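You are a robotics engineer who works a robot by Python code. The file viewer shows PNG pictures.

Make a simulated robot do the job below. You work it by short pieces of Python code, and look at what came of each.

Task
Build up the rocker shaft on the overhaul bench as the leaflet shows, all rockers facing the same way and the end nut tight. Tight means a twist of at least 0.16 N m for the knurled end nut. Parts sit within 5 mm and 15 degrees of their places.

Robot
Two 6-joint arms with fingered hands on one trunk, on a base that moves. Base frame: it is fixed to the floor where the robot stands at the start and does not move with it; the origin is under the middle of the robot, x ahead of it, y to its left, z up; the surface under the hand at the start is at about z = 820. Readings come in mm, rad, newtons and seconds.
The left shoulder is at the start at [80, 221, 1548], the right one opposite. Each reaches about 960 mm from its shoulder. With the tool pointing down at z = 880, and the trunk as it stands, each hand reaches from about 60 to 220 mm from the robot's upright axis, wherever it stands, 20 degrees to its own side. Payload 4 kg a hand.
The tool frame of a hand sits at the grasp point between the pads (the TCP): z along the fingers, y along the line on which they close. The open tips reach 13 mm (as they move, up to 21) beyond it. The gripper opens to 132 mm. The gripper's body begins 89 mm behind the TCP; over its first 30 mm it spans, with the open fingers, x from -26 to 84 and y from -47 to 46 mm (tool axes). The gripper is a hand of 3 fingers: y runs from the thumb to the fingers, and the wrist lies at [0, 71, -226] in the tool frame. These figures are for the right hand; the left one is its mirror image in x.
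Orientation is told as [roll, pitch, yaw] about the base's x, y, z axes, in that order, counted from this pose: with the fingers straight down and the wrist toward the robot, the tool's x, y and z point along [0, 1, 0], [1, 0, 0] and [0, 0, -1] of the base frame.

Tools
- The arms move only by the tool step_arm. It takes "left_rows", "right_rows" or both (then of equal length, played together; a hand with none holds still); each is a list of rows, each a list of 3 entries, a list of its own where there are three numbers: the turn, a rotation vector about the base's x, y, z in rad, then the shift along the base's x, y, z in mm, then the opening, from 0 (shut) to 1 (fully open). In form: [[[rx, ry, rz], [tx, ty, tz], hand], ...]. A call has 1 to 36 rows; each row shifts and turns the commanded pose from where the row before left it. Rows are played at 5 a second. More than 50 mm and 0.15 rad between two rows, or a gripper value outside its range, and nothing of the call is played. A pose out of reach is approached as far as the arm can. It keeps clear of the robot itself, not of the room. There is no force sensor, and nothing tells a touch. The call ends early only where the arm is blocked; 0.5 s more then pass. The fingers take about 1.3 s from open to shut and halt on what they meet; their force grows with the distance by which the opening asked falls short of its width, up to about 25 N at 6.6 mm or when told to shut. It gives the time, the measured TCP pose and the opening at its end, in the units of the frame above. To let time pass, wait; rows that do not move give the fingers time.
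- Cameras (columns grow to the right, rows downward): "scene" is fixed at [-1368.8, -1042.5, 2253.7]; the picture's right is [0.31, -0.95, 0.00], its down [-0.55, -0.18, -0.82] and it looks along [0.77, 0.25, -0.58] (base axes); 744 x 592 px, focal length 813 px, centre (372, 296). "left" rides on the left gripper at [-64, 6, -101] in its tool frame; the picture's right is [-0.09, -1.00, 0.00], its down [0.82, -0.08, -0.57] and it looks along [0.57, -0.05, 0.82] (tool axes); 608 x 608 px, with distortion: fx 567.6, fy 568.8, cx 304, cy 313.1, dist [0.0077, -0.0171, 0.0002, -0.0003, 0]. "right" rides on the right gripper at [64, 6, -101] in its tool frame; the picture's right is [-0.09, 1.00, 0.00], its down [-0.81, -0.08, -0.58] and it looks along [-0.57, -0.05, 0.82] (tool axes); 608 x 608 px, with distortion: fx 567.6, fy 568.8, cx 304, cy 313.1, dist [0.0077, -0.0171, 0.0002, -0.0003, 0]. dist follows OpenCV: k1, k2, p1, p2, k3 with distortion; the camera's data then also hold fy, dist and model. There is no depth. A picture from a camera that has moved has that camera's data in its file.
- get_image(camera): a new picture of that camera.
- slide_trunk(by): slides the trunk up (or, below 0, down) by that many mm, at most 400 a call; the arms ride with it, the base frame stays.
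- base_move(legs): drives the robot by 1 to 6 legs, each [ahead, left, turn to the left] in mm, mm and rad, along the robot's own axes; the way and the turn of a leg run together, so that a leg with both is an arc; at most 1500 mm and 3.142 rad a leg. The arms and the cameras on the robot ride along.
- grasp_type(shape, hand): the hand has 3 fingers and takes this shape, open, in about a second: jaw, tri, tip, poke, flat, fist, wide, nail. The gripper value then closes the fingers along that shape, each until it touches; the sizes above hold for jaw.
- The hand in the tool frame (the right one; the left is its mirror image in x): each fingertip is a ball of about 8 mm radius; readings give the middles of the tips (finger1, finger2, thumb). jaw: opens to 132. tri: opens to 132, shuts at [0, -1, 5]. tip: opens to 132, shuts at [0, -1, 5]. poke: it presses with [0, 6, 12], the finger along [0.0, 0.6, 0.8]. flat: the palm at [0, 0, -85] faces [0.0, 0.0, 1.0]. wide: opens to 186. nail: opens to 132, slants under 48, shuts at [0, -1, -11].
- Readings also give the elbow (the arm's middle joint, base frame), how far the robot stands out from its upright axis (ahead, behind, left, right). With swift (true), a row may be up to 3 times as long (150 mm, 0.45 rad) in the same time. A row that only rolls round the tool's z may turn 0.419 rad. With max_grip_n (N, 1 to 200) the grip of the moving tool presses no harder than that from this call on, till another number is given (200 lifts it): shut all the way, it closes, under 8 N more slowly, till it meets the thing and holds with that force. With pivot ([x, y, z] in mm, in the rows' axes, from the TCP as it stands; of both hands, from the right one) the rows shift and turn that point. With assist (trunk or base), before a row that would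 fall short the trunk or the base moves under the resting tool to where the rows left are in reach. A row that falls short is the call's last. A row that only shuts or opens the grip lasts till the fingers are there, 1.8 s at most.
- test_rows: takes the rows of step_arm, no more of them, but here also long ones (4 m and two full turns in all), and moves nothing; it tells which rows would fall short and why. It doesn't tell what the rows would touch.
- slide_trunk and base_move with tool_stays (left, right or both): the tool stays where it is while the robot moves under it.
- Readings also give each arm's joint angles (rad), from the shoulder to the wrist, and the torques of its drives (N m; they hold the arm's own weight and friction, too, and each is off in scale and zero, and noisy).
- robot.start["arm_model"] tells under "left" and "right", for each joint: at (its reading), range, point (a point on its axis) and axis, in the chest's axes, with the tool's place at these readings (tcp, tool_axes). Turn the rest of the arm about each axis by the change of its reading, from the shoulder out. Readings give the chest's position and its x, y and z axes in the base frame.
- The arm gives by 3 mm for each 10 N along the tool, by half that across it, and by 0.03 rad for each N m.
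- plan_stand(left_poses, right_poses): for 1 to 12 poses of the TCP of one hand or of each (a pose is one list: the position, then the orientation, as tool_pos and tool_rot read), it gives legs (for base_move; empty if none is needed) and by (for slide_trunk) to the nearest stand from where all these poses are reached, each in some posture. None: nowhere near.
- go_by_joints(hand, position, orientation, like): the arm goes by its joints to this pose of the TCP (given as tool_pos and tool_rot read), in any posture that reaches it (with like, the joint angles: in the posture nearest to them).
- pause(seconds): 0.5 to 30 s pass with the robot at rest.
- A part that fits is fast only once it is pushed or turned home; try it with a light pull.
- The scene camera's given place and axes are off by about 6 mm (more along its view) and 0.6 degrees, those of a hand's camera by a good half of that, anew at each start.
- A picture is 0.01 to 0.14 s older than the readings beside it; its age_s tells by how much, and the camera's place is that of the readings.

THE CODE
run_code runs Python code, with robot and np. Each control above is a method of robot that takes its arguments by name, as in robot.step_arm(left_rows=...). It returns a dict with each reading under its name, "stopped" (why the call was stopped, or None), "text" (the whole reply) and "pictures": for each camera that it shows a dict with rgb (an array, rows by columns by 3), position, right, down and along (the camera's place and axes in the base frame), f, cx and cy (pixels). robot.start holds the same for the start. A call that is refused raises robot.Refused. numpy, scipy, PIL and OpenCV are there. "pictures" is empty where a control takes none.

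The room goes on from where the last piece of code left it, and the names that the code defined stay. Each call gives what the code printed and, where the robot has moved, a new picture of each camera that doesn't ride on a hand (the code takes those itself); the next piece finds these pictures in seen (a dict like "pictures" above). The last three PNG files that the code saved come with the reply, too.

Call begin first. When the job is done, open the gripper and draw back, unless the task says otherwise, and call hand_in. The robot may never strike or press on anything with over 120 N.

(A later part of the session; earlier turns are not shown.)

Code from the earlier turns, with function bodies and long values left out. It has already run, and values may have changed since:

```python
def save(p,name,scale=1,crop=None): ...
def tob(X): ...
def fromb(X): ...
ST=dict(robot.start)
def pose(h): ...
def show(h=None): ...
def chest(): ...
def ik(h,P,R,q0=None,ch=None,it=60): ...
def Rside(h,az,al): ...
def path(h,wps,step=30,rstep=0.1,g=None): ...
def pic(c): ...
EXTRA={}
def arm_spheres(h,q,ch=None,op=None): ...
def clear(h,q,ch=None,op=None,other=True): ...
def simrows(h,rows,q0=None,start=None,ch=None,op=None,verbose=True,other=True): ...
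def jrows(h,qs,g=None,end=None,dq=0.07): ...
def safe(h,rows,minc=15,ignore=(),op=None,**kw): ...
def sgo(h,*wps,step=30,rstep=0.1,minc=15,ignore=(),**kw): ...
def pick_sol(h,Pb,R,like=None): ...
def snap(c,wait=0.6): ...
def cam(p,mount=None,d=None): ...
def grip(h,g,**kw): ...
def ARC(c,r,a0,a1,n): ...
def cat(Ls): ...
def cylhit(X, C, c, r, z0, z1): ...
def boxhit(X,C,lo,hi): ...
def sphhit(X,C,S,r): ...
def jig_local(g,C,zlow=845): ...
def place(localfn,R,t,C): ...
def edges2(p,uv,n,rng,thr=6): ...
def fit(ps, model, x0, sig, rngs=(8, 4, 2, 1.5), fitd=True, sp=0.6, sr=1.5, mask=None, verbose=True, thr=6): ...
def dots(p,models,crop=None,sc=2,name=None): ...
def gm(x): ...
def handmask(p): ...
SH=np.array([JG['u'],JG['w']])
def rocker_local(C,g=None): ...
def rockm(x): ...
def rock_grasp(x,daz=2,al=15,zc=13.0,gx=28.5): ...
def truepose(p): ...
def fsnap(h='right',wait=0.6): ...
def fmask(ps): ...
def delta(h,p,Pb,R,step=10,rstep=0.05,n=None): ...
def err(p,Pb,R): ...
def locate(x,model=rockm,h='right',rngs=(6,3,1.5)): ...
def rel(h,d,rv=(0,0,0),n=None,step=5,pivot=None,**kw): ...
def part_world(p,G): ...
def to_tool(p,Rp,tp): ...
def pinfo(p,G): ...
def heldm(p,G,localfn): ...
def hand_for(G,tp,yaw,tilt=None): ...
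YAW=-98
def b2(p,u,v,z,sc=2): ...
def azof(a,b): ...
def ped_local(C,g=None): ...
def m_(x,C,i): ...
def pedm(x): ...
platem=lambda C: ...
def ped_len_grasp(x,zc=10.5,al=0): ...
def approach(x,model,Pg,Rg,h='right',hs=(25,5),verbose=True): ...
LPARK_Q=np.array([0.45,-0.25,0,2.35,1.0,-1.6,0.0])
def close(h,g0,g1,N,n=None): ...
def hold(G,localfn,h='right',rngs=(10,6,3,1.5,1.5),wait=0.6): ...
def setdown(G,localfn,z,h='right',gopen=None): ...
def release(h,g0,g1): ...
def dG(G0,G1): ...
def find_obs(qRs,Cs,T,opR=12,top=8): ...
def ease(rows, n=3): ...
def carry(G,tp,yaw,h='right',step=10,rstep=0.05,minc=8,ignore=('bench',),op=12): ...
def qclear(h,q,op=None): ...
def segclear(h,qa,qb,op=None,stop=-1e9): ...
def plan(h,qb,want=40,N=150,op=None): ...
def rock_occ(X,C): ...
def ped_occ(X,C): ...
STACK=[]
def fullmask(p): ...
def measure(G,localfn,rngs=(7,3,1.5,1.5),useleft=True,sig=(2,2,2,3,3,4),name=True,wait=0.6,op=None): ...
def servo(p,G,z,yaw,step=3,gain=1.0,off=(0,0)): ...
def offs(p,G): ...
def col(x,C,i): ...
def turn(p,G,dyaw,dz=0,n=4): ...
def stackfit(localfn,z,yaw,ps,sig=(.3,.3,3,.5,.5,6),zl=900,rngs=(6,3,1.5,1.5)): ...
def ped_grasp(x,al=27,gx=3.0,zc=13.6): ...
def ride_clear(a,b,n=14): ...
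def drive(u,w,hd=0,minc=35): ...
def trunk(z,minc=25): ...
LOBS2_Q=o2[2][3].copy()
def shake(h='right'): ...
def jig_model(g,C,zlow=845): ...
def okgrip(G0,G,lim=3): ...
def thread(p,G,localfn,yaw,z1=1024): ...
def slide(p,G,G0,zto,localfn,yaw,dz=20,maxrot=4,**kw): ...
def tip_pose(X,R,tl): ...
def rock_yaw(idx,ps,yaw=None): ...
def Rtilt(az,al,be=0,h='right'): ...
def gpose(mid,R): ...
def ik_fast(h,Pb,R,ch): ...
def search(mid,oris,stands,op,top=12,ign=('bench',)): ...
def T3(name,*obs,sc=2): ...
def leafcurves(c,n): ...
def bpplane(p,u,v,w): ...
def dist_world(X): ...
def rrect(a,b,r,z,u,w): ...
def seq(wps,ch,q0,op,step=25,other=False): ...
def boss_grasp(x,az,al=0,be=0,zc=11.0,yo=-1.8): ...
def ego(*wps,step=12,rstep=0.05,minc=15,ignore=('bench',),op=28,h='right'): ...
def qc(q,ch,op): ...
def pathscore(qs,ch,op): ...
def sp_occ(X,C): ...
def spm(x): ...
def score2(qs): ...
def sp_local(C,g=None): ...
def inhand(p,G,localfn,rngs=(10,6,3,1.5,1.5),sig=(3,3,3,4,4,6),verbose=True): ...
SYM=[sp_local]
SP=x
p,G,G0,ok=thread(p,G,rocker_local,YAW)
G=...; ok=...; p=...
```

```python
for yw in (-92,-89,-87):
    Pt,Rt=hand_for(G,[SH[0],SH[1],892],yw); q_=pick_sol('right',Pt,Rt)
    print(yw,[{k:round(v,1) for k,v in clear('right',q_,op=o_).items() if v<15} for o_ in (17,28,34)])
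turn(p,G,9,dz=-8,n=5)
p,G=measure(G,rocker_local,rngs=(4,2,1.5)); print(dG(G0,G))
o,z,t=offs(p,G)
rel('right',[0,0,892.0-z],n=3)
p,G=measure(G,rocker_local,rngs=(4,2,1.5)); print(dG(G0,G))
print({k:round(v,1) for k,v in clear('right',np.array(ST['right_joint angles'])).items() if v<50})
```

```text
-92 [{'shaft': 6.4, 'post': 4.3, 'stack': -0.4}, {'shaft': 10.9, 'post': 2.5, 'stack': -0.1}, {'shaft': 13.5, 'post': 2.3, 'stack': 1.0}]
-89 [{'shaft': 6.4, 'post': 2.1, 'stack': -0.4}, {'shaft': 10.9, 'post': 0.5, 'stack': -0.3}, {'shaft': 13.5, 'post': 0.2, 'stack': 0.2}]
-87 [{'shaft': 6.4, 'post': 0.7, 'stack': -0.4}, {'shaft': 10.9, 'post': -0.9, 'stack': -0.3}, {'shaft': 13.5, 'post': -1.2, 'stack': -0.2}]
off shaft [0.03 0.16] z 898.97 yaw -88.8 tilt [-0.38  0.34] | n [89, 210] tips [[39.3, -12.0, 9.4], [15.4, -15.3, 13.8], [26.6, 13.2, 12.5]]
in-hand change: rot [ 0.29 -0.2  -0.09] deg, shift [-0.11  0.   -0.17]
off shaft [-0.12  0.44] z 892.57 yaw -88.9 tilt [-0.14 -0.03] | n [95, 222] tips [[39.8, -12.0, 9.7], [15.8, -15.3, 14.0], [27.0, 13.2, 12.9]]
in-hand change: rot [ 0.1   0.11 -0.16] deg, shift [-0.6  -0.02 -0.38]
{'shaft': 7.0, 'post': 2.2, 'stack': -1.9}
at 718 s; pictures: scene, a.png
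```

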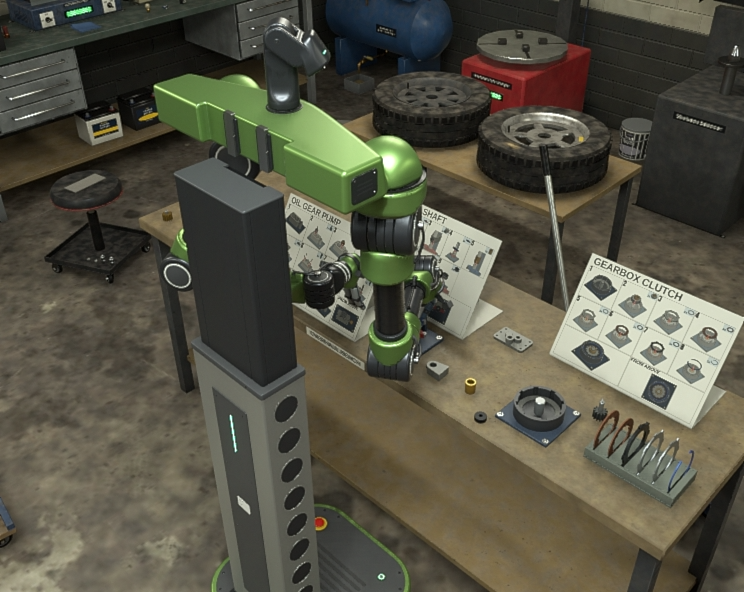

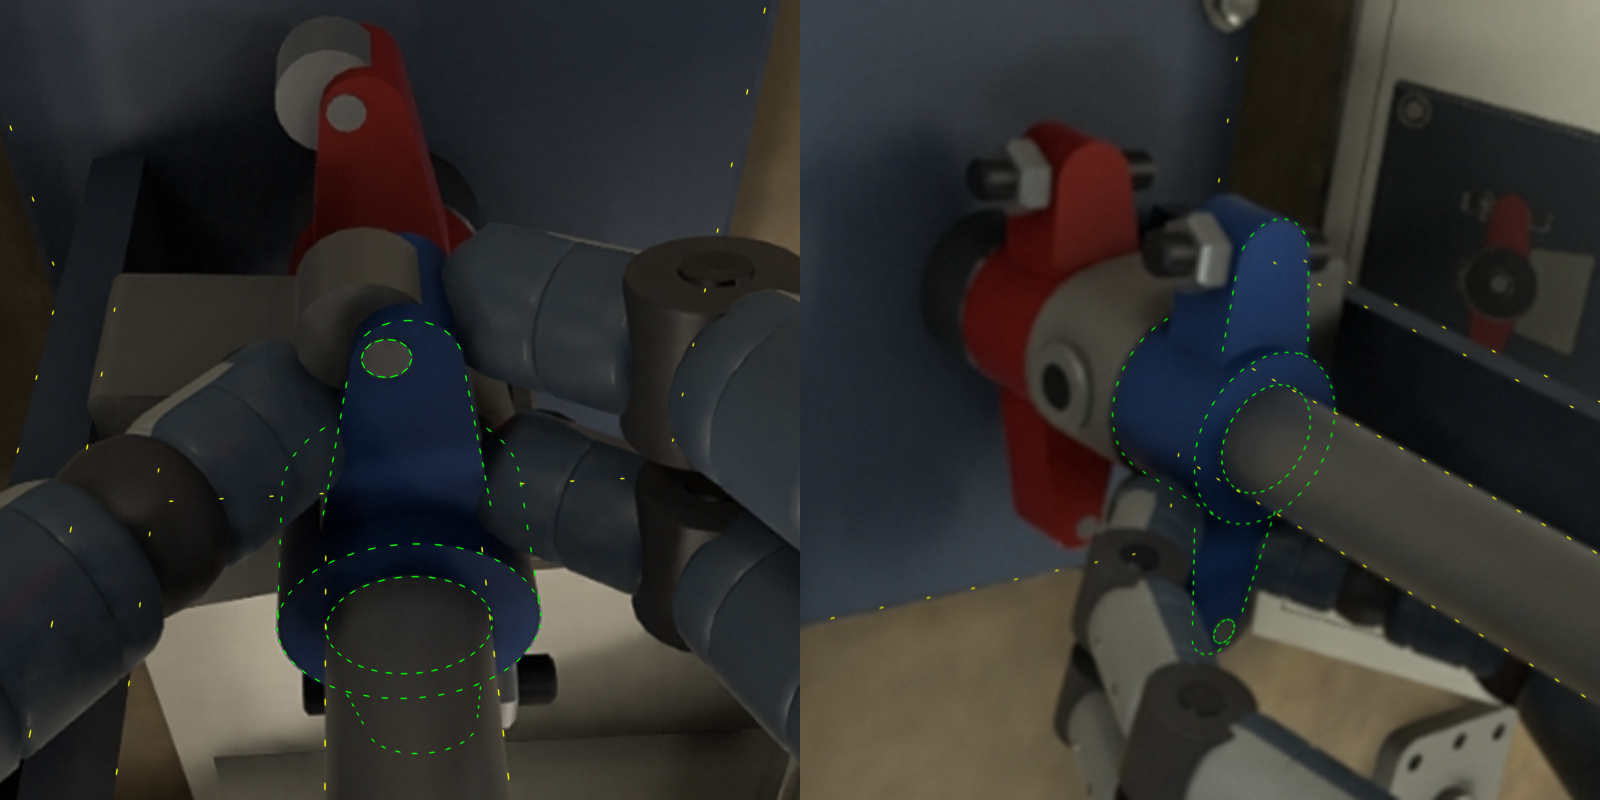

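```python
rel('right',[0,0,-0.5],n=1)
release('right',0.1,0.19)
rel('right',[0,-2,0.5],n=1)
release('right',0.2,0.26)
rel('right',[0,-45,6]); rel('right',[0,-15,40])
p=fsnap('right'); l=pic('left'); l['op']=ST['left_opening']; cam(l)
S3=stackfit(rocker_local,892.2,-89,[p,l])
```

```text
seated: off [-0.    0.03] z 892.11 yaw -89.3 tilt [-0.25  0.17]
at 728 s; pictures: scene, a.png
```

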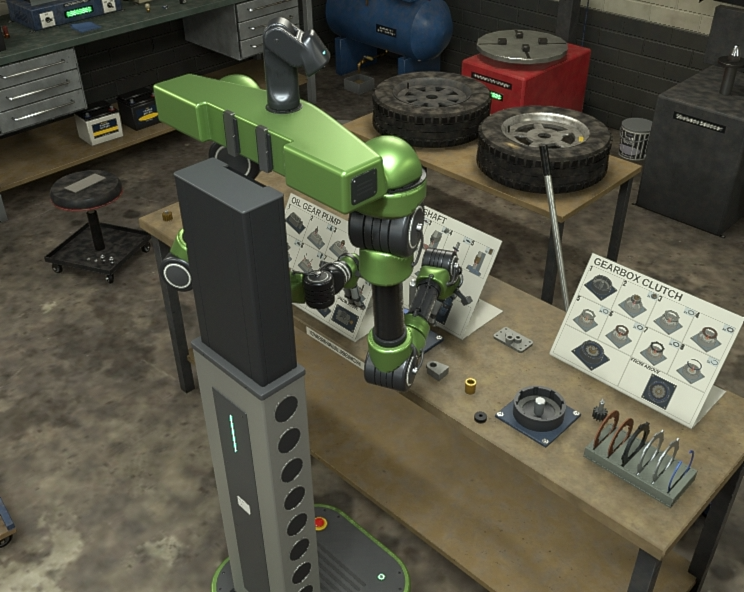

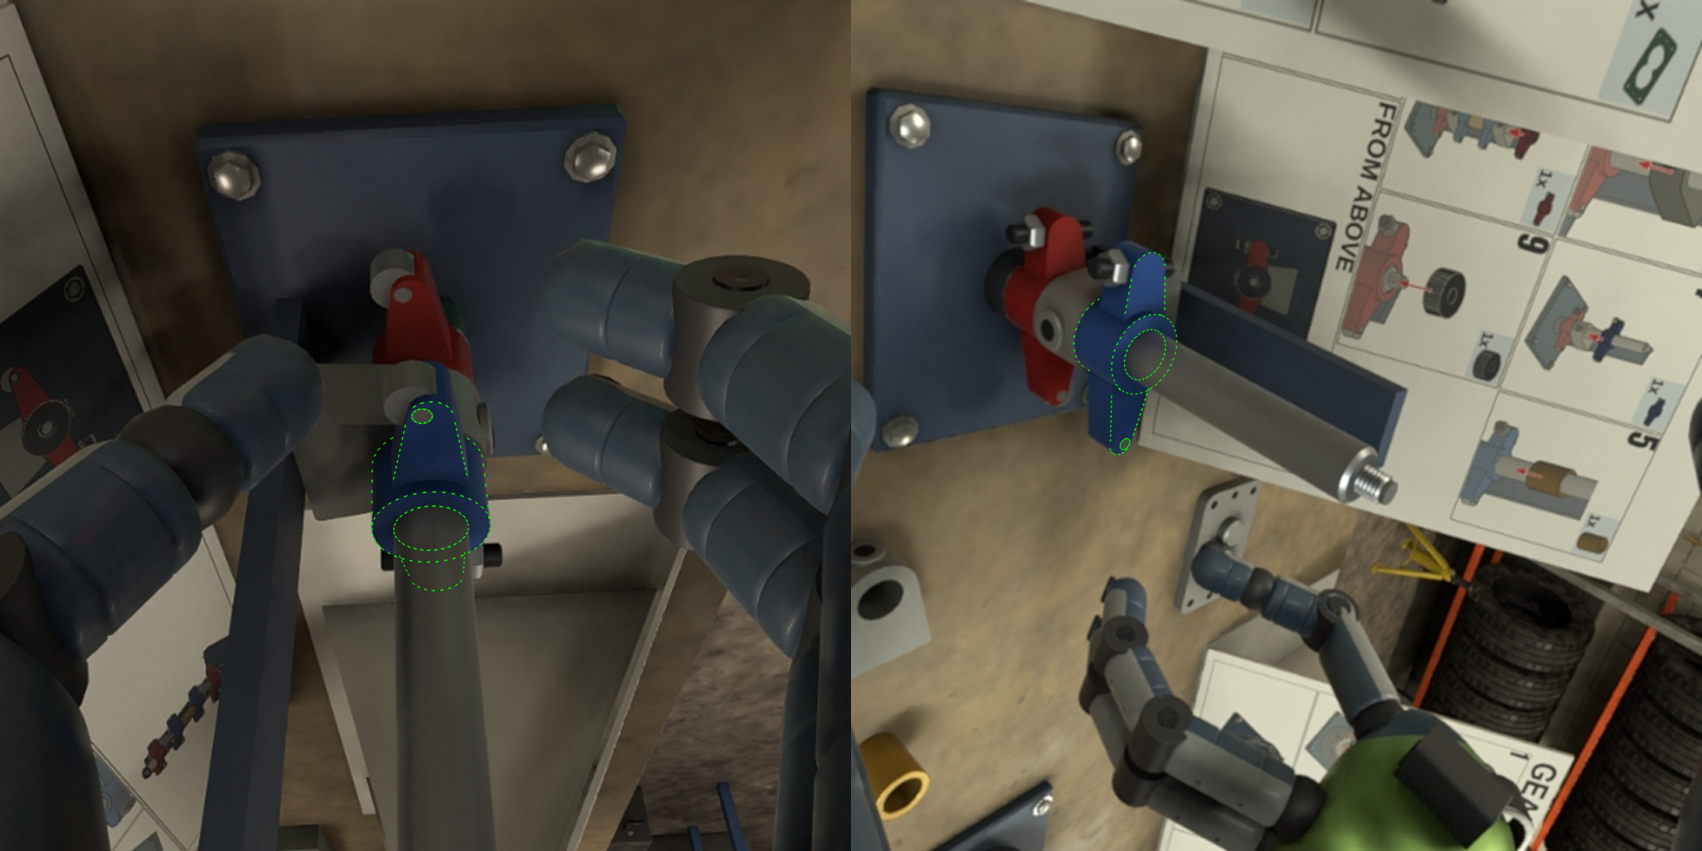

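```python
STACK.append(S3)
sgo('right',(tob(pose('right')[0])+[0,-40,60],None),minc=10)
sp_ex=EXTRA.pop('spacer')
stands=[(60,-320,0,1570),(60,-370,0,1548),(120,-411,0,1495)]
for st in stands:
    print('stand',st)
    print(' pick'); _=search([SP[0],SP[1],819.4+21],[(az,al,0) for az in range(150,260,15) for al in (-20,)],[st],48,top=4)
    print(' seat'); _=search([SH[0],SH[1],914.2+21],[(az,al,0) for az in range(165,215,15) for al in (-20,-25)],[st],26,top=4,ign=('bench','stack','shaft'))
    print(' top'); _=search([SH[0],SH[1],1040+21],[(az,al,0) for az in range(165,215,15) for al in (-20,-25)],[st],26,top=4,ign=('bench','stack','shaft'))
```

```text
right n 3 q [-0.31 -0.    2.03  0.02 -1.32 -2.82] err 0.0 mar 0.18 jump 0.07 {}
stand (60, -320, 0, 1570)
 pick
43 clutch (60, -320, 0, 1570) (255, -20, 0) [ 0.33 -0.03  1.31  0.54 -0.64  2.86] 0.14
33 ped1 (60, -320, 0, 1570) (225, -20, 0) [ 0.19 -0.11  1.39 -0.28 -0.54 -2.24] 0.76
25 ped1 (60, -320, 0, 1570) (210, -20, 0) [ 0.11 -0.12  1.4  -0.61 -0.69 -1.71] 1.03
21 ped1 (60, -320, 0, 1570) (195, -20, 0) [ 0.02 -0.1   1.38 -0.76 -0.9  -1.35] 1.05
 seat
24 post (60, -320, 0, 1570) (195, -20, 0) [-0.6   0.18  1.34 -0.77 -1.5  -1.06] 0.51
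24 post (60, -320, 0, 1570) (195, -25, 0) [-0.61  0.14  1.37 -0.8  -1.45 -0.98] 0.56
19 post (60, -320, 0, 1570) (210, -25, 0) [-0.56  0.07  1.45 -0.76 -1.23 -1.22] 0.77
19 post (60, -320, 0, 1570) (210, -20, 0) [-0.56  0.12  1.42 -0.74 -1.3  -1.29] 0.7
 top
59 post (60, -320, 0, 1570) (210, -25, 0) [-0.56  0.08  1.81 -0.71 -1.51 -1.47] 0.5
58 gp (60, -320, 0, 1570) (210, -20, 0) [-0.56  0.13  1.77 -0.71 -1.58 -1.54] 0.43
51 gp (60, -320, 0, 1570) (195, -25, 0) [-0.61  0.14  1.74 -0.8  -1.7  -1.25] 0.31
49 gp (60, -320, 0, 1570) (195, -20, 0) [-0.59  0.19  1.69 -0.78 -1.76 -1.32] 0.25
stand (60, -370, 0, 1548)
 pick
44 ped1 (60, -370, 0, 1548) (240, -20, 0) [ 0.12 -0.13  1.48 -0.02 -0.58 -2.6 ] 0.41
33 ped1 (60, -370, 0, 1548) (225, -20, 0) [ 0.03 -0.15  1.5  -0.42 -0.66 -2.02] 0.98
25 ped1 (60, -370, 0, 1548) (210, -20, 0) [-0.06 -0.14  1.49 -0.66 -0.84 -1.59] 1.01
21 ped1 (60, -370, 0, 1548) (195, -20, 0) [-0.14 -0.11  1.46 -0.77 -1.06 -1.28] 0.95
 seat
25 post (60, -370, 0, 1548) (195, -25, 0) [-0.7   0.21  1.34 -0.8  -1.54 -0.95] 0.47
24 post (60, -370, 0, 1548) (195, -20, 0) [-0.68  0.26  1.3  -0.76 -1.59 -1.02] 0.42
19 post (60, -370, 0, 1548) (210, -25, 0) [-0.66  0.14  1.43 -0.77 -1.34 -1.18] 0.67
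19 post (60, -370, 0, 1548) (210, -20, 0) [-0.65  0.19  1.39 -0.75 -1.4  -1.25] 0.61
 top
59 post (60, -370, 0, 1548) (210, -25, 0) [-0.66  0.17  1.77 -0.75 -1.6  -1.43] 0.41
58 gp (60, -370, 0, 1548) (210, -20, 0) [-0.65  0.22  1.72 -0.74 -1.67 -1.5 ] 0.34
51 gp (60, -370, 0, 1548) (195, -25, 0) [-0.7   0.23  1.68 -0.83 -1.79 -1.22] 0.22
49 gp (60, -370, 0, 1548) (195, -20, 0) [-0.68  0.28  1.64 -0.8  -1.84 -1.28] 0.16
stand (120, -411, 0, 1495)
 pick
44 ped1 (120, -411, 0, 1495) (240, -20, 0) [-0.01 -0.33  1.81 -0.16 -0.73 -2.4 ] 0.6
33 ped1 (120, -411, 0, 1495) (225, -20, 0) [-0.12 -0.34  1.81 -0.48 -0.84 -1.9 ] 0.75
25 ped1 (120, -411, 0, 1495) (210, -20, 0) [-0.23 -0.32  1.8  -0.67 -1.05 -1.52] 0.76
21 ped1 (120, -411, 0, 1495) (195, -20, 0) [-0.32 -0.28  1.77 -0.75 -1.29 -1.24] 0.72
 seat
24 post (120, -411, 0, 1495) (195, -25, 0) [-0.86  0.17  1.55 -0.81 -1.77 -0.96] 0.24
24 post (120, -411, 0, 1495) (195, -20, 0) [-0.83  0.21  1.52 -0.78 -1.82 -1.04] 0.19
19 post (120, -411, 0, 1495) (210, -25, 0) [-0.82  0.09  1.65 -0.79 -1.57 -1.18] 0.44
19 post (120, -411, 0, 1495) (210, -20, 0) [-0.81  0.14  1.61 -0.76 -1.63 -1.25] 0.37
 top
59 post (120, -411, 0, 1495) (210, -25, 0) [-0.82  0.17  1.92 -0.82 -1.82 -1.44] 0.19
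58 gp (120, -411, 0, 1495) (210, -20, 0) [-0.81  0.23  1.88 -0.81 -1.88 -1.51] 0.12
at 729 s; pictures: scene
```

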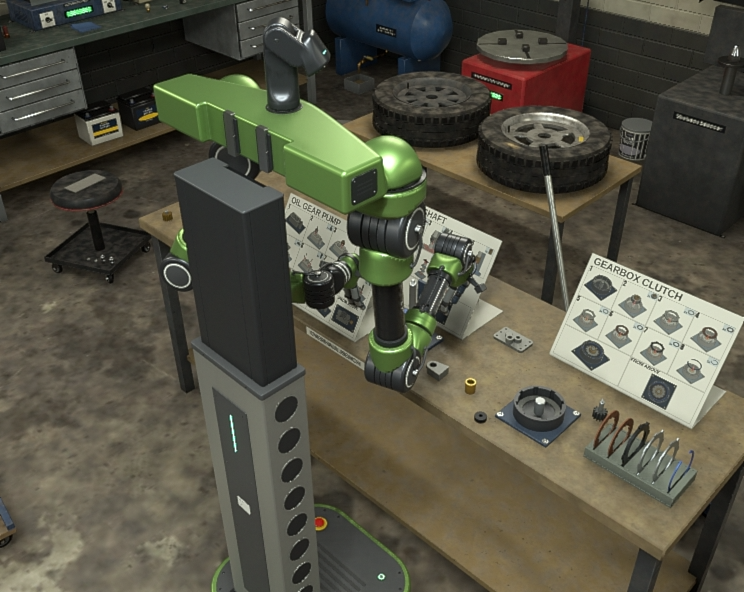

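```python
for az in (205,215,225):
  for al in (-12,-16,-20):
    out=[]
    for z,op in ((914.2+22,26),(914.2+22,46),(1040+22,26)):
        Pb,R=gpose([SH[0],SH[1],z],Rside('right',az,al)); q_=pick_sol('right',Pb,R)
        if q_ is None: out.append(None); continue
        X,r=arm_spheres('right',q_,op=op); D=dist_world(X)
        hi=X[:,2]>z+40
        out.append(({k:round(v) for k,v in clear('right',q_,op=op).items() if v<45 and k!='shaft'},'palm',round((D['shaft']-r)[hi].min()),round(ik('right',fromb(Pb)+[0,0,3],R,q_)[2],2)))
    print(az,al,out)
```

```text
205 -12 [({'gp': 37, 'post': 20, 'stack': 9, 'other': -13}, 'palm', 0, 0.23), ({'gp': 33, 'post': 19, 'stack': 10, 'other': -13}, 'palm', 0, 0.23), None]
205 -16 [({'gp': 38, 'post': 21, 'stack': 9, 'other': -17}, 'palm', 5, 0.27), ({'gp': 34, 'post': 19, 'stack': 9, 'other': -17}, 'palm', 5, 0.27), ({'other': 17}, 'palm', 83, 0.02)]
205 -20 [({'gp': 39, 'post': 21, 'stack': 8, 'other': -17}, 'palm', 10, 0.31), ({'gp': 34, 'post': 19, 'stack': 8, 'other': -17}, 'palm', 10, 0.31), ({'other': 17}, 'palm', 83, 0.07)]
215 -12 [({'gp': 40, 'post': 14, 'stack': 9, 'other': -8}, 'palm', 0, 0.34), ({'gp': 37, 'post': 14, 'stack': 10, 'other': -8}, 'palm', 0, 0.34), ({'other': 21}, 'palm', 83, 0.09)]
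215 -16 [({'gp': 42, 'post': 15, 'stack': 9, 'other': -7}, 'palm', 5, 0.39), ({'gp': 38, 'post': 14, 'stack': 9, 'other': -7}, 'palm', 5, 0.39), ({'other': 20}, 'palm', 83, 0.13)]
215 -20 [({'gp': 44, 'post': 16, 'stack': 8, 'other': -6}, 'palm', 10, 0.44), ({'gp': 40, 'post': 14, 'stack': 9, 'other': -6}, 'palm', 10, 0.44), ({'other': 20}, 'palm', 83, 0.18)]
225 -12 [({'post': 8, 'stack': 9, 'other': 1}, 'palm', 0, 0.45), ({'gp': 43, 'post': 9, 'stack': 11, 'other': 1}, 'palm', 0, 0.45), ({'other': 20}, 'palm', 83, 0.19)]
225 -16 [({'post': 8, 'stack': 9, 'other': 7}, 'palm', 5, 0.51), ({'post': 9, 'stack': 10, 'other': 7}, 'palm', 5, 0.51), ({'other': 20}, 'palm', 83, 0.24)]
225 -20 [({'post': 9, 'stack': 8, 'other': 10}, 'palm', 10, 0.56), ({'post': 9, 'stack': 10, 'other': 10}, 'palm', 10, 0.56), ({'other': 21}, 'palm', 83, 0.29)]
at 729 s; pictures: none, as the robot has not moved
```

```python
EXTRA['spacer']=sp_ex
sgo('right',(tob(pose('right')[0])+[-20,-40,110],None),minc=20)
ok=safe('left',jrows('left',plan('left',LPARK_Q)),25)
if ok:
    trunk(1570); drive(60,-320,0)
    ok=safe('left',jrows('left',plan('left',LOBS2_Q)),25)
show()
l=snap('left'); save(l,'a.png',1.2)
```

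```text
right n 4 q [-0.21  0.08  2.3   0.08 -1.67 -2.88] err 0.0 mar 0.12 jump 0.09 {}
plan clearance 49 via 1
left n 61 q [ 0.45 -0.25  2.35  1.   -1.6  -0.  ] err 0.0 mar 0.20 jump 0.07 {'gp': 46}
chest [-82.6, -420.3, 1568.9] None
{}
base [  55.1 -317.2    0.2] None
plan clearance 56 via 0
left n 29 q [ 0.28  0.09  2.01  1.24 -1.42  1.99] err 0.0 mar 0.24 jump 0.07 {'gp': 56}
left pos [ 488.6 -410.2 1204.5] bench [ 621.54 -143.82 1204.5 ] rot [-0.204, 0.655, 1.532] open 131.8 q [0.291, 0.073, 0.0, 2.028, 1.239, -1.421, 1.988]
right pos [ 274.  -605.6 1195.7] bench [ 518.97 -415.32 1195.7 ] rot [-0.223, -0.014, 2.742] open 34.5 q [-0.216, 0.063, 0.0, 2.314, 0.077, -1.665, -2.878]
t 754.3 stopped None base [-94.8, -307.8, -0.468] chest [-94.6, -309.5, 1569.0]
at 755 s; pictures: scene, a.png
```

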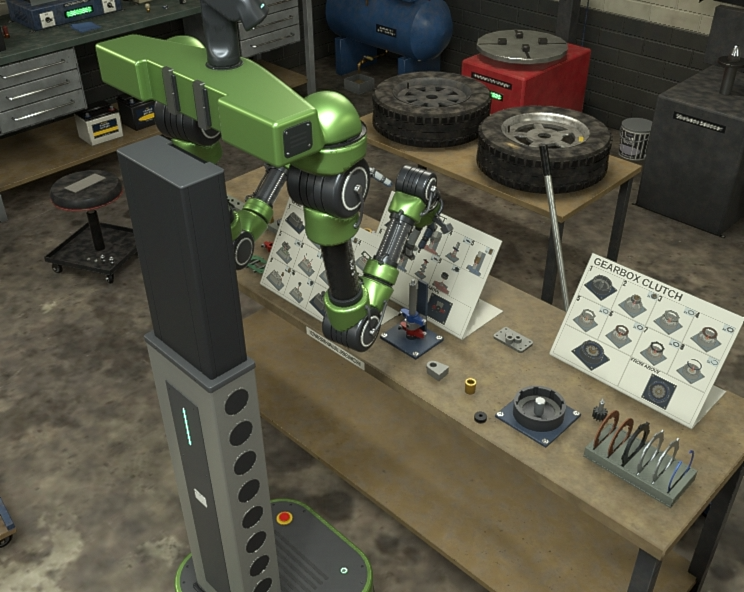

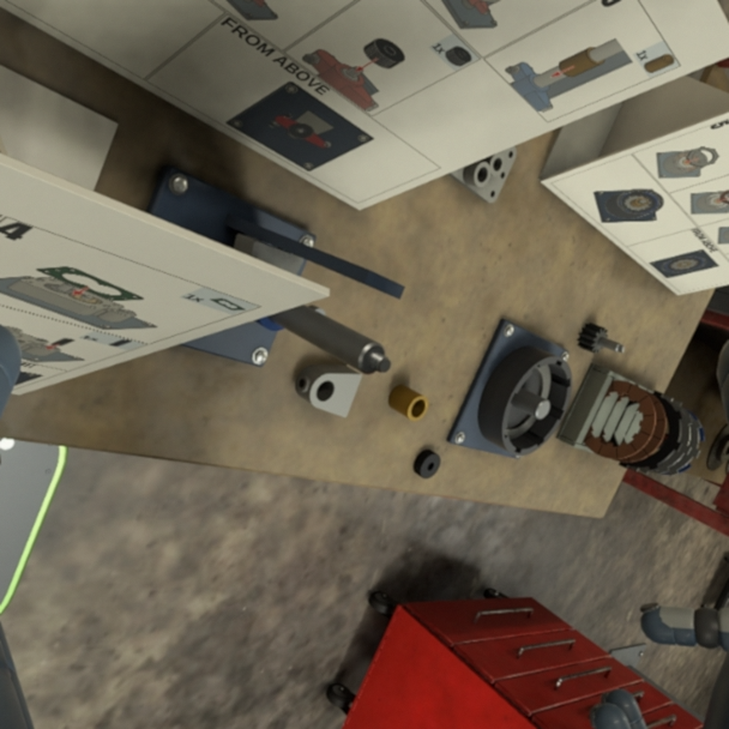

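```python
EXTRA.pop('spacer',None)
x=np.array([SP[0],SP[1],819.4,0.])
Pg,Rg=boss_grasp(x,228,-20,0,zc=21.0,yo=-1.8)
q=pick_sol('right',Pg+[0,0,90],Rg); print(q)
_=seq([(Pg+[0,0,90],Rg),(Pg,Rg)],chest(),q,50)
grip('right',0.38)
ok=safe('right',jrows('right',plan('right',q),end=(Pg+[0,0,90],Rg)),25)
if ok:
    ok=sgo('right',(Pg+[0,0,35],Rg),step=15)
    p=fsnap('right')
    x=fit([p],lambda x_,C,i:spm(x_)(C),x,[4,4,.01,.01],rngs=(10,5,2,1.5),mask=fmask([p]))
    Pg,Rg=boss_grasp(x,228,-20,0,zc=21.0,yo=-1.8)
    p=approach(x,spm,Pg,Rg,hs=(35,10))
    G=to_tool(p,np.eye(3),x[:3]); print('tips',np.round((p['tips']-G[1])@G[0],1).tolist())
    dots(p,[spm(x)],sc=1.3,name='a.png')
```

```text
[ 0.21 -0.16  0.    1.71 -0.13 -0.8  -2.44]
right n 4 q [ 0.21 -0.09  1.38 -0.18 -0.53 -2.37] err 0.0 mar 0.57 jump 0.09 {'bench': 8, 'ped1': 36, 'clutch': 52}
plan clearance 88 via 0
right n 14 q [ 0.21 -0.16  1.71 -0.13 -0.8  -2.44] err 0.0 mar 0.16 jump 0.07 {}
right n 4 q [ 0.21 -0.13  1.52 -0.16 -0.64 -2.4 ] err 0.0 mar 0.57 jump 0.05 {'bench': 43, 'ped1': 52, 'clutch': 58}
fit n 104 med px 0.38 x [ 549.34 -595.75  819.4    -0.  ] sd [0.6  0.6  0.01 0.01]
d [ 0.11 -1.49  0.77 -1.26  2.68 -0.01] err (array([-0.52,  0.41, -8.59]), array([-0.17, -0.5 , -0.07]))
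d [-0.05 -1.84  0.68 -0.48  1.23 -0.01] err (array([ 0.46, -0.05,  0.24]), array([-0.26,  0.23, -0.04]))
tips [[-31.0, 12.9, 16.4], [-15.3, 28.7, 24.4], [25.8, -23.8, 21.9]]
at 765 s; pictures: scene, a.png
```

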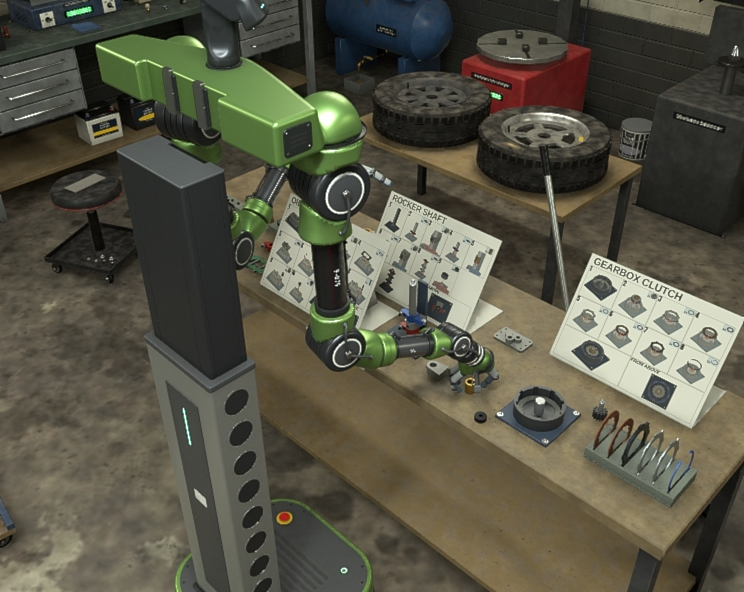

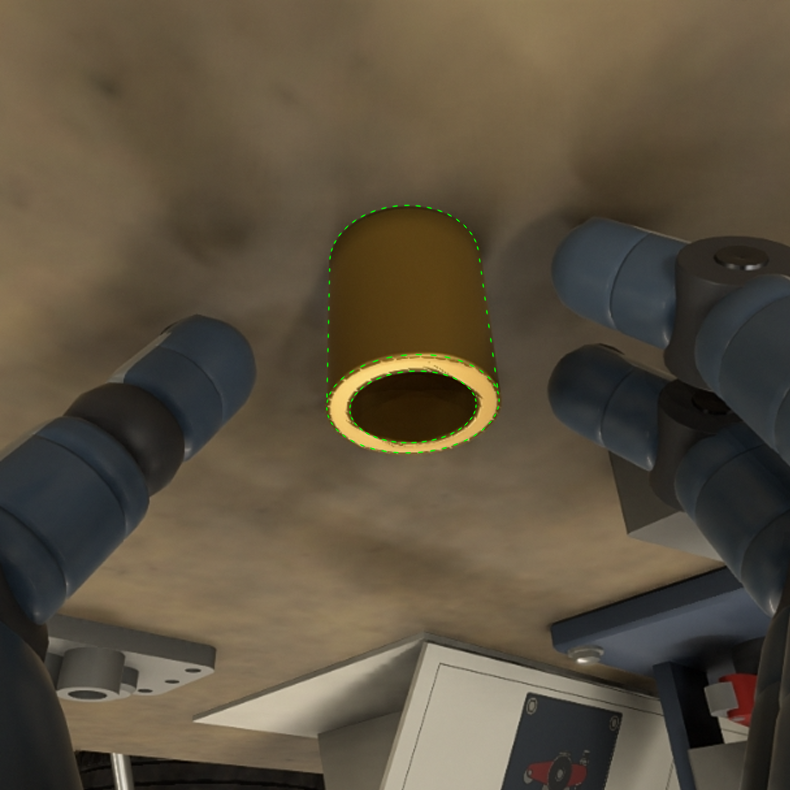

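```python
close('right',0.38,0.16,14)
p,G=hold(G,sp_local); G0=G
rel('right',[0,0,12],n=5)
p,G=hold(G,sp_local); print(dG(G0,G))
dots(p,[heldm(p,G,sp_local)],sc=1.3,name='a.png')
```

```text
part at [ 548.79 -593.73  819.06] yaw 0.0 tilt(u,w) [-2.4   0.17] | n 96 open 26.0 tips [[-20.5, 2.2, 18.2], [-5.4, 19.0, 25.6], [14.4, -14.2, 22.6]]
part at [ 548.97 -595.39  832.23] yaw -0.0 tilt(u,w) [-3.18  0.09] | n 104 open 26.0 tips [[-20.0, 2.3, 18.1], [-4.9, 19.1, 25.3], [14.9, -14.1, 22.1]]
in-hand change: rot [ 0.15 -0.78 -0.01] deg, shift [-0.18 -0.08  0.36]
at 771 s; pictures: scene, a.png
```

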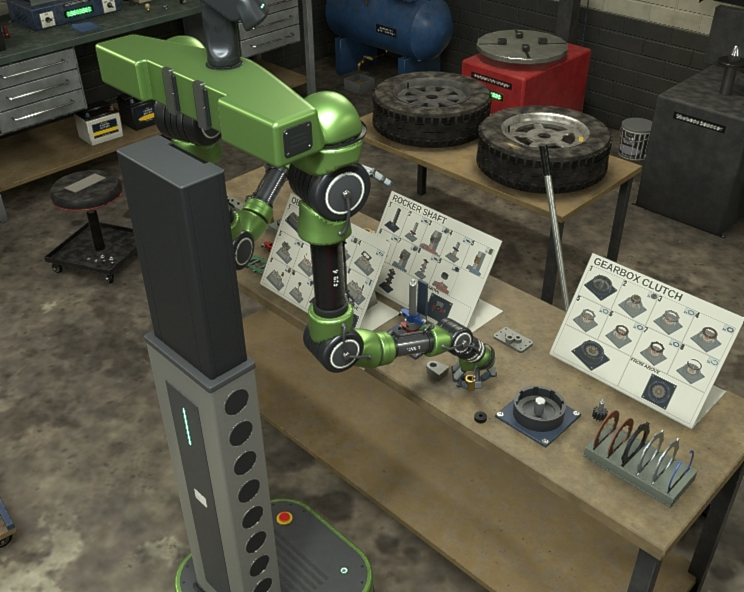

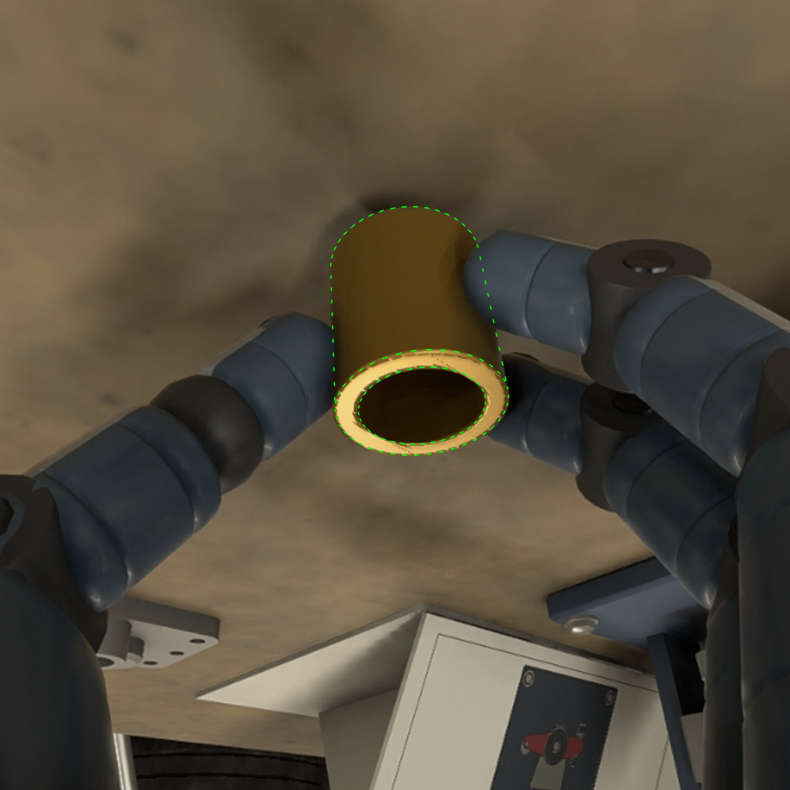

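```python
G0=G; YS=-28
for tp_,yw in [([552,-580,900],-8),([560,-470,1040],-20)]:
    ok=carry(G,tp_,yw,op=26)
    if not ok: break
    p,G=hold(G,sp_local); print(dG(G0,G))
    if not okgrip(G0,G): print('grip changed'); ok=False; break
if ok:
    ok=carry(G,[SH[0],SH[1],1038],YS,step=9,op=26)
    p,G=measure(G,sp_local,sig=(2,2,2,3,3,0.01)); print(dG(G0,G), ST['right_opening'])
    Pt,Rt=hand_for(G,[SH[0],SH[1],914.2],YS); q_=pick_sol('right',Pt,Rt)
    X,r=arm_spheres('right',q_,op=26); D=dist_world(X); hi=X[:,2]>975
    print({k:round(v) for k,v in clear('right',q_,op=26).items() if v<45},'palm',(D['shaft']-r)[hi].min())
```

```text
right n 11 q [ 0.12 -0.13  1.67 -0.31 -0.88 -2.15] err 0.1 mar 0.61 jump 0.05 {'bench': 22, 'ped1': 47, 'clutch': 55}
part at [ 552.49 -578.16  896.05] yaw -8.0 tilt(u,w) [ 0.55 -0.03] | n 90 open 24.7 tips [[-20.5, 2.1, 17.6], [-5.1, 18.5, 26.3], [14.1, -15.2, 22.7]]
in-hand change: rot [0.07 0.61 0.  ] deg, shift [ 0.94  0.41 -0.97]
right n 23 q [-0.26 -0.06  2.02 -0.58 -1.5  -1.77] err 0.0 mar 0.51 jump 0.03 {}
part at [ 560.01 -470.18 1040.96] yaw -19.9 tilt(u,w) [0.23 0.36] | n 86 open 24.7 tips [[-20.7, 2.2, 17.7], [-5.3, 18.5, 26.6], [13.9, -15.1, 22.8]]
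in-hand change: rot [-0.34  0.76  0.  ] deg, shift [ 1.12  0.22 -1.18]
right n 20 q [-0.56  0.18  1.72 -0.72 -1.7  -1.41] err 0.0 mar 0.31 jump 0.03 {'shaft': 26, 'gp': 54, 'post': 58}
off shaft [0.01 0.41] z 1039.19 yaw -27.9 tilt [-1.09 -1.43] | n [161, 188] tips [[-20.4, 2.9, 17.2], [-4.9, 19.4, 25.6], [14.2, -14.3, 22.6]]
in-hand change: rot [1.35 0.35 0.05] deg, shift [ 0.92  0.07 -0.63] 24.7
{'gp': 39, 'shaft': 4, 'post': 23, 'stack': 8} palm 6.427522244236954
at 784 s; pictures: scene, a.png
```

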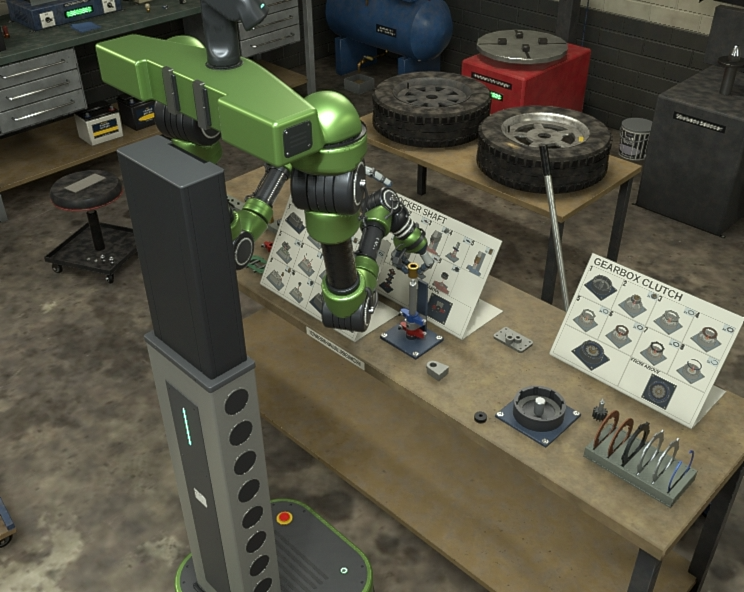

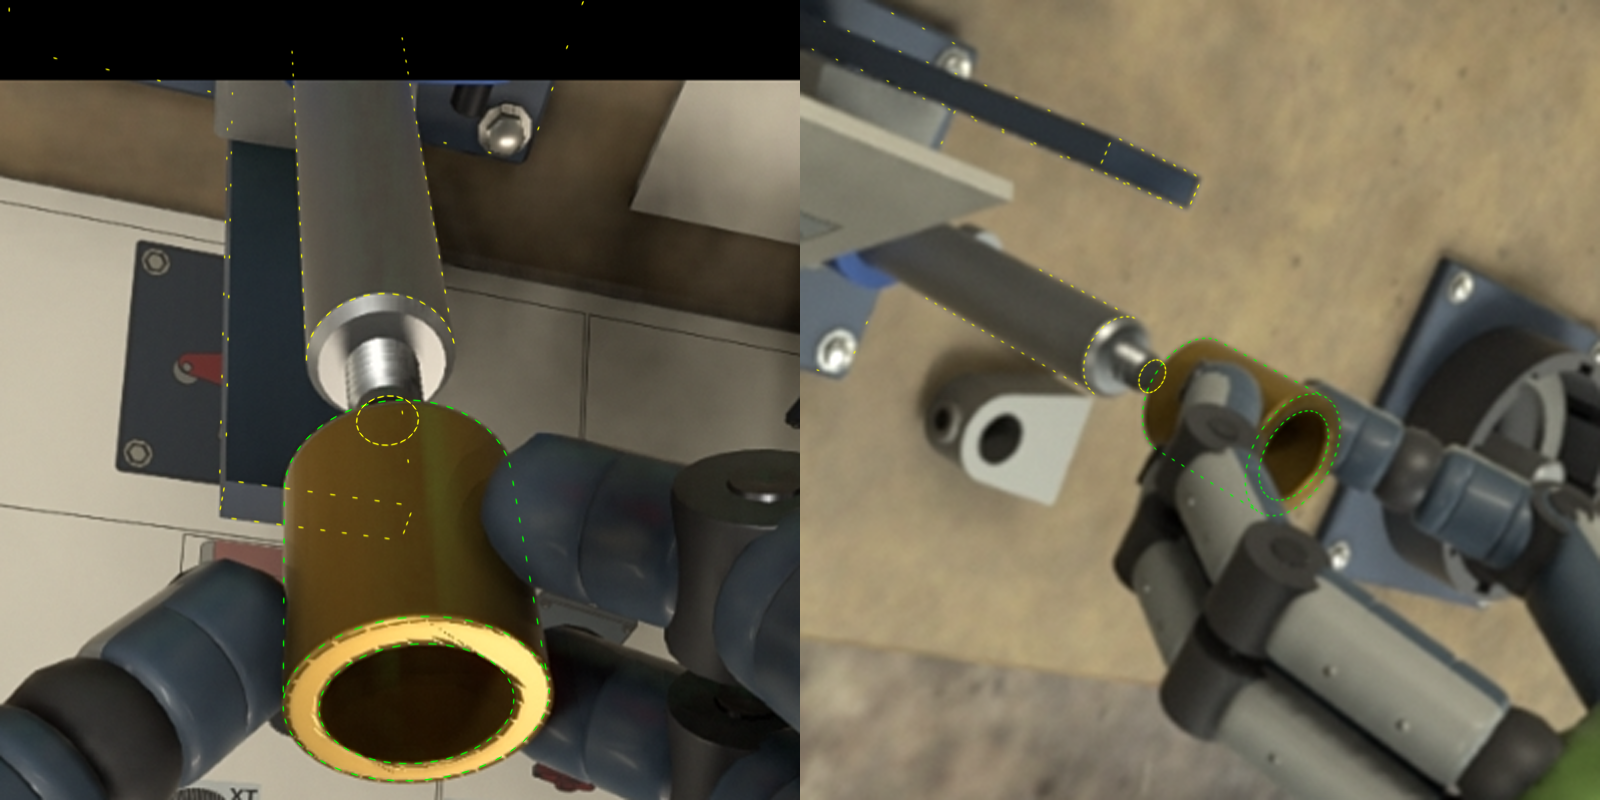

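```python
_measure0=measure
def measure(G,localfn,**kw):
    if localfn in SYM: kw.setdefault('sig',(2,2,2,3,3,0.01))
    return _measure0(G,localfn,**kw)
p,G,G0,ok=thread(p,G,sp_local,YS); print(ok)
```

```text
off shaft [0.18 0.57] z 1024.65 yaw -28.4 tilt [-0.22 -0.32] | n [156, 182] tips [[-20.3, 3.0, 17.1], [-4.9, 19.6, 25.3], [14.3, -14.2, 22.5]]
off shaft [-0.2  -0.61] z 1018.26 yaw -28.0 tilt [2.42 0.73] | n [149, 164] tips [[-19.3, 2.9, 18.3], [-5.1, 19.5, 25.7], [14.1, -14.2, 22.5]]
off shaft [ 0.05 -0.55] z 1017.88 yaw -28.0 tilt [-0.08  0.07] | n [152, 171] tips [[-19.2, 3.0, 18.2], [-5.0, 19.6, 25.6], [14.2, -14.1, 22.5]]
off shaft [ 0.14 -0.16] z 1013.08 yaw -28.0 tilt [-0.61 -0.9 ] | n [149, 167] tips [[-19.2, 2.8, 18.5], [-5.1, 19.6, 25.6], [14.2, -14.2, 23.1]]
in-hand change: rot [ 1.15 -0.04 -0.03] deg, shift [ 0.04  0.56 -0.34]
off shaft [0.01 0.1 ] z 1006.04 yaw -28.0 tilt [-1.07 -1.14] | n [146, 169] tips [[-19.3, 2.8, 18.6], [-5.1, 19.6, 25.5], [14.2, -14.2, 23.2]]
in-hand change: rot [ 1.56 -0.33 -0.05] deg, shift [ 0.18  0.75 -0.4 ]
True
at 793 s; pictures: scene, a.png
```

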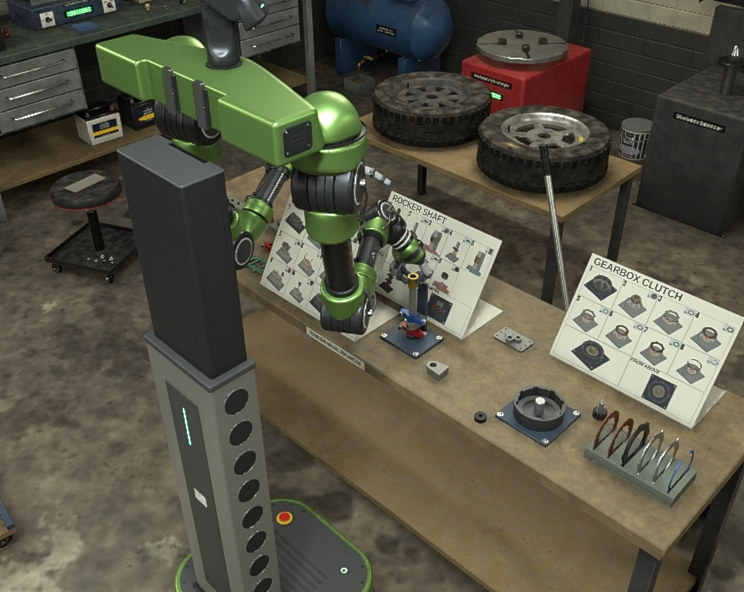

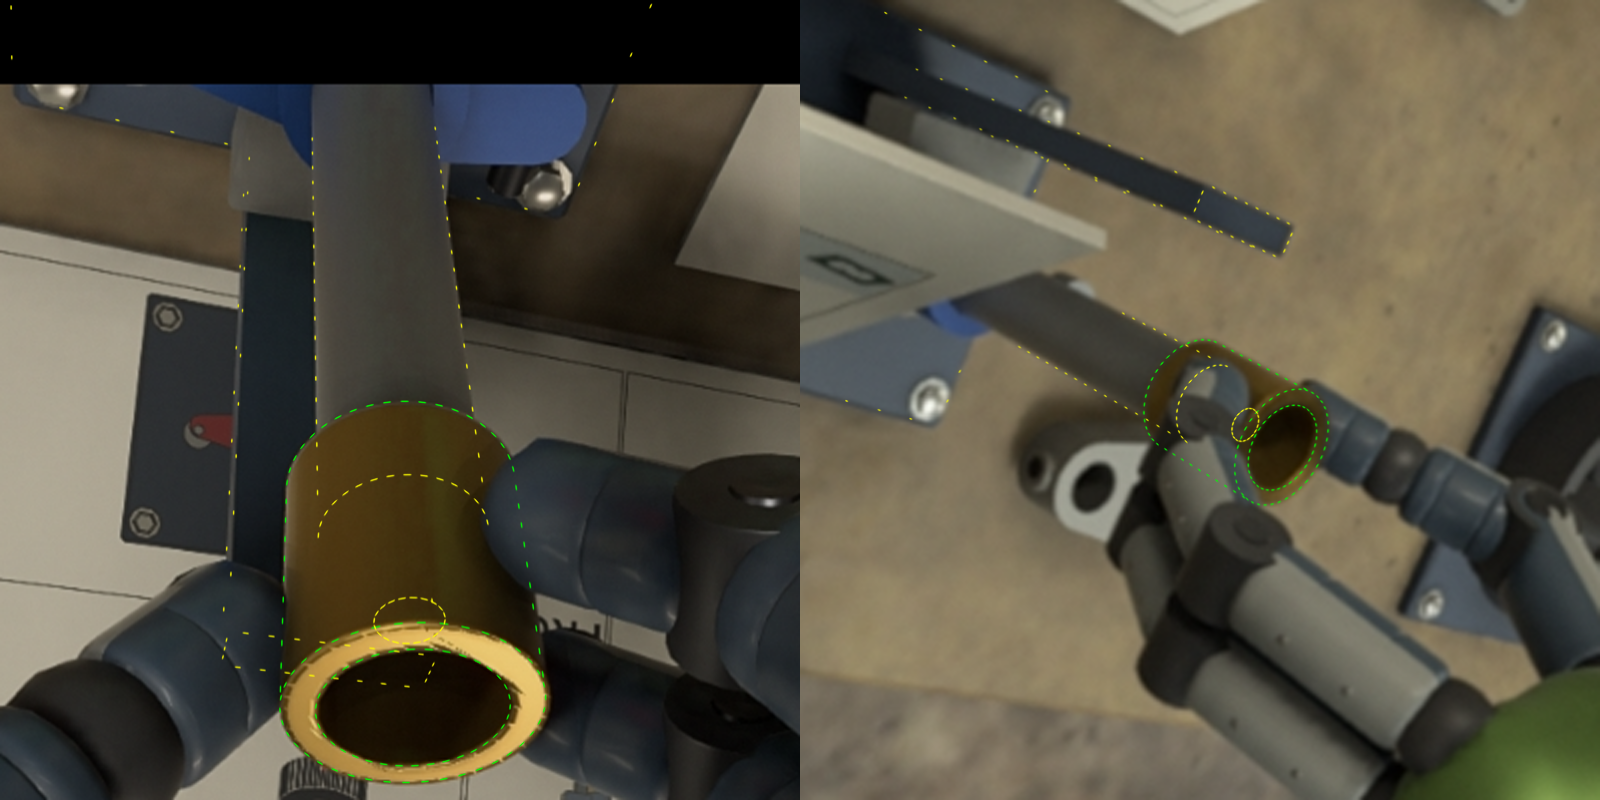

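```python
p,G,ok=slide(p,G,G0,990,sp_local,YS,dz=8)
if ok:
    G0=G
    p,G,ok=slide(p,G,G0,926,sp_local,YS,dz=16)
print(ok, {k:round(v,1) for k,v in clear('right',np.array(ST['right_joint angles'])).items() if v<50})
Pt,Rt=hand_for(G,[SH[0],SH[1],914.2],YS); q_=pick_sol('right',Pt,Rt)
X,r=arm_spheres('right',q_,op=26); D=dist_world(X); hi=X[:,2]>975
print({k:round(v) for k,v in clear('right',q_,op=26).items() if v<45},'palm',(D['shaft']-r)[hi].min())
```

```text
off shaft [0.14 0.2 ] z 997.20 yaw -28.0 tilt [-1.2  -0.46] | n [140, 166] tips [[-19.3, 3.0, 18.7], [-5.1, 19.7, 25.6], [14.1, -14.1, 22.8]]
    in-hand change: rot [ 1.12 -0.73 -0.01] deg, shift [ 0.4   0.46 -0.29]
off shaft [0.39 0.  ] z 990.31 yaw -28.0 tilt [-0.54 -0.66] | n [152, 180] tips [[-19.5, 2.7, 18.8], [-5.3, 19.4, 25.9], [13.9, -14.3, 23.3]]
    in-hand change: rot [ 0.89 -0.1  -0.03] deg, shift [ 0.32  0.61 -0.61]
off shaft [0.56 0.01] z 975.36 yaw -28.0 tilt [-0.91 -0.68] | n [131, 150] tips [[-19.2, 2.8, 18.4], [-5.1, 19.6, 25.5], [14.2, -14.2, 22.8]]
    in-hand change: rot [ 0.18 -0.27 -0.01] deg, shift [-0.15 -0.08  0.43]
off shaft [ 0.75 -0.03] z 959.25 yaw -28.0 tilt [-1.07 -0.75] | n [133, 161] tips [[-19.2, 2.8, 18.6], [-5.0, 19.5, 25.5], [14.2, -14.2, 22.9]]
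    in-hand change: rot [ 0.32 -0.36  0.01] deg, shift [-0.13  0.02  0.34]
off shaft [0.16 0.07] z 942.83 yaw -28.0 tilt [-0.46 -0.34] | n [136, 150] tips [[-19.3, 2.6, 18.3], [-5.2, 19.3, 25.6], [13.9, -14.0, 22.0]]
    in-hand change: rot [-0.4   0.09  0.06] deg, shift [-0.18 -0.03  0.45]
off shaft [ 0.3  -0.13] z 926.69 yaw -28.0 tilt [-0.58 -0.09] | n [117, 149] tips [[-19.1, 2.6, 18.3], [-5.0, 19.6, 24.6], [14.1, -14.1, 21.8]]
    in-hand change: rot [-0.53 -0.13  0.16] deg, shift [-0.32 -0.01  0.54]
True {'gp': 37.9, 'shaft': 2.2, 'post': 25.1, 'stack': 19.9}
{'gp': 39, 'shaft': 4, 'post': 23, 'stack': 7} palm 9.014189020473637
at 804 s; pictures: scene, a.png
```

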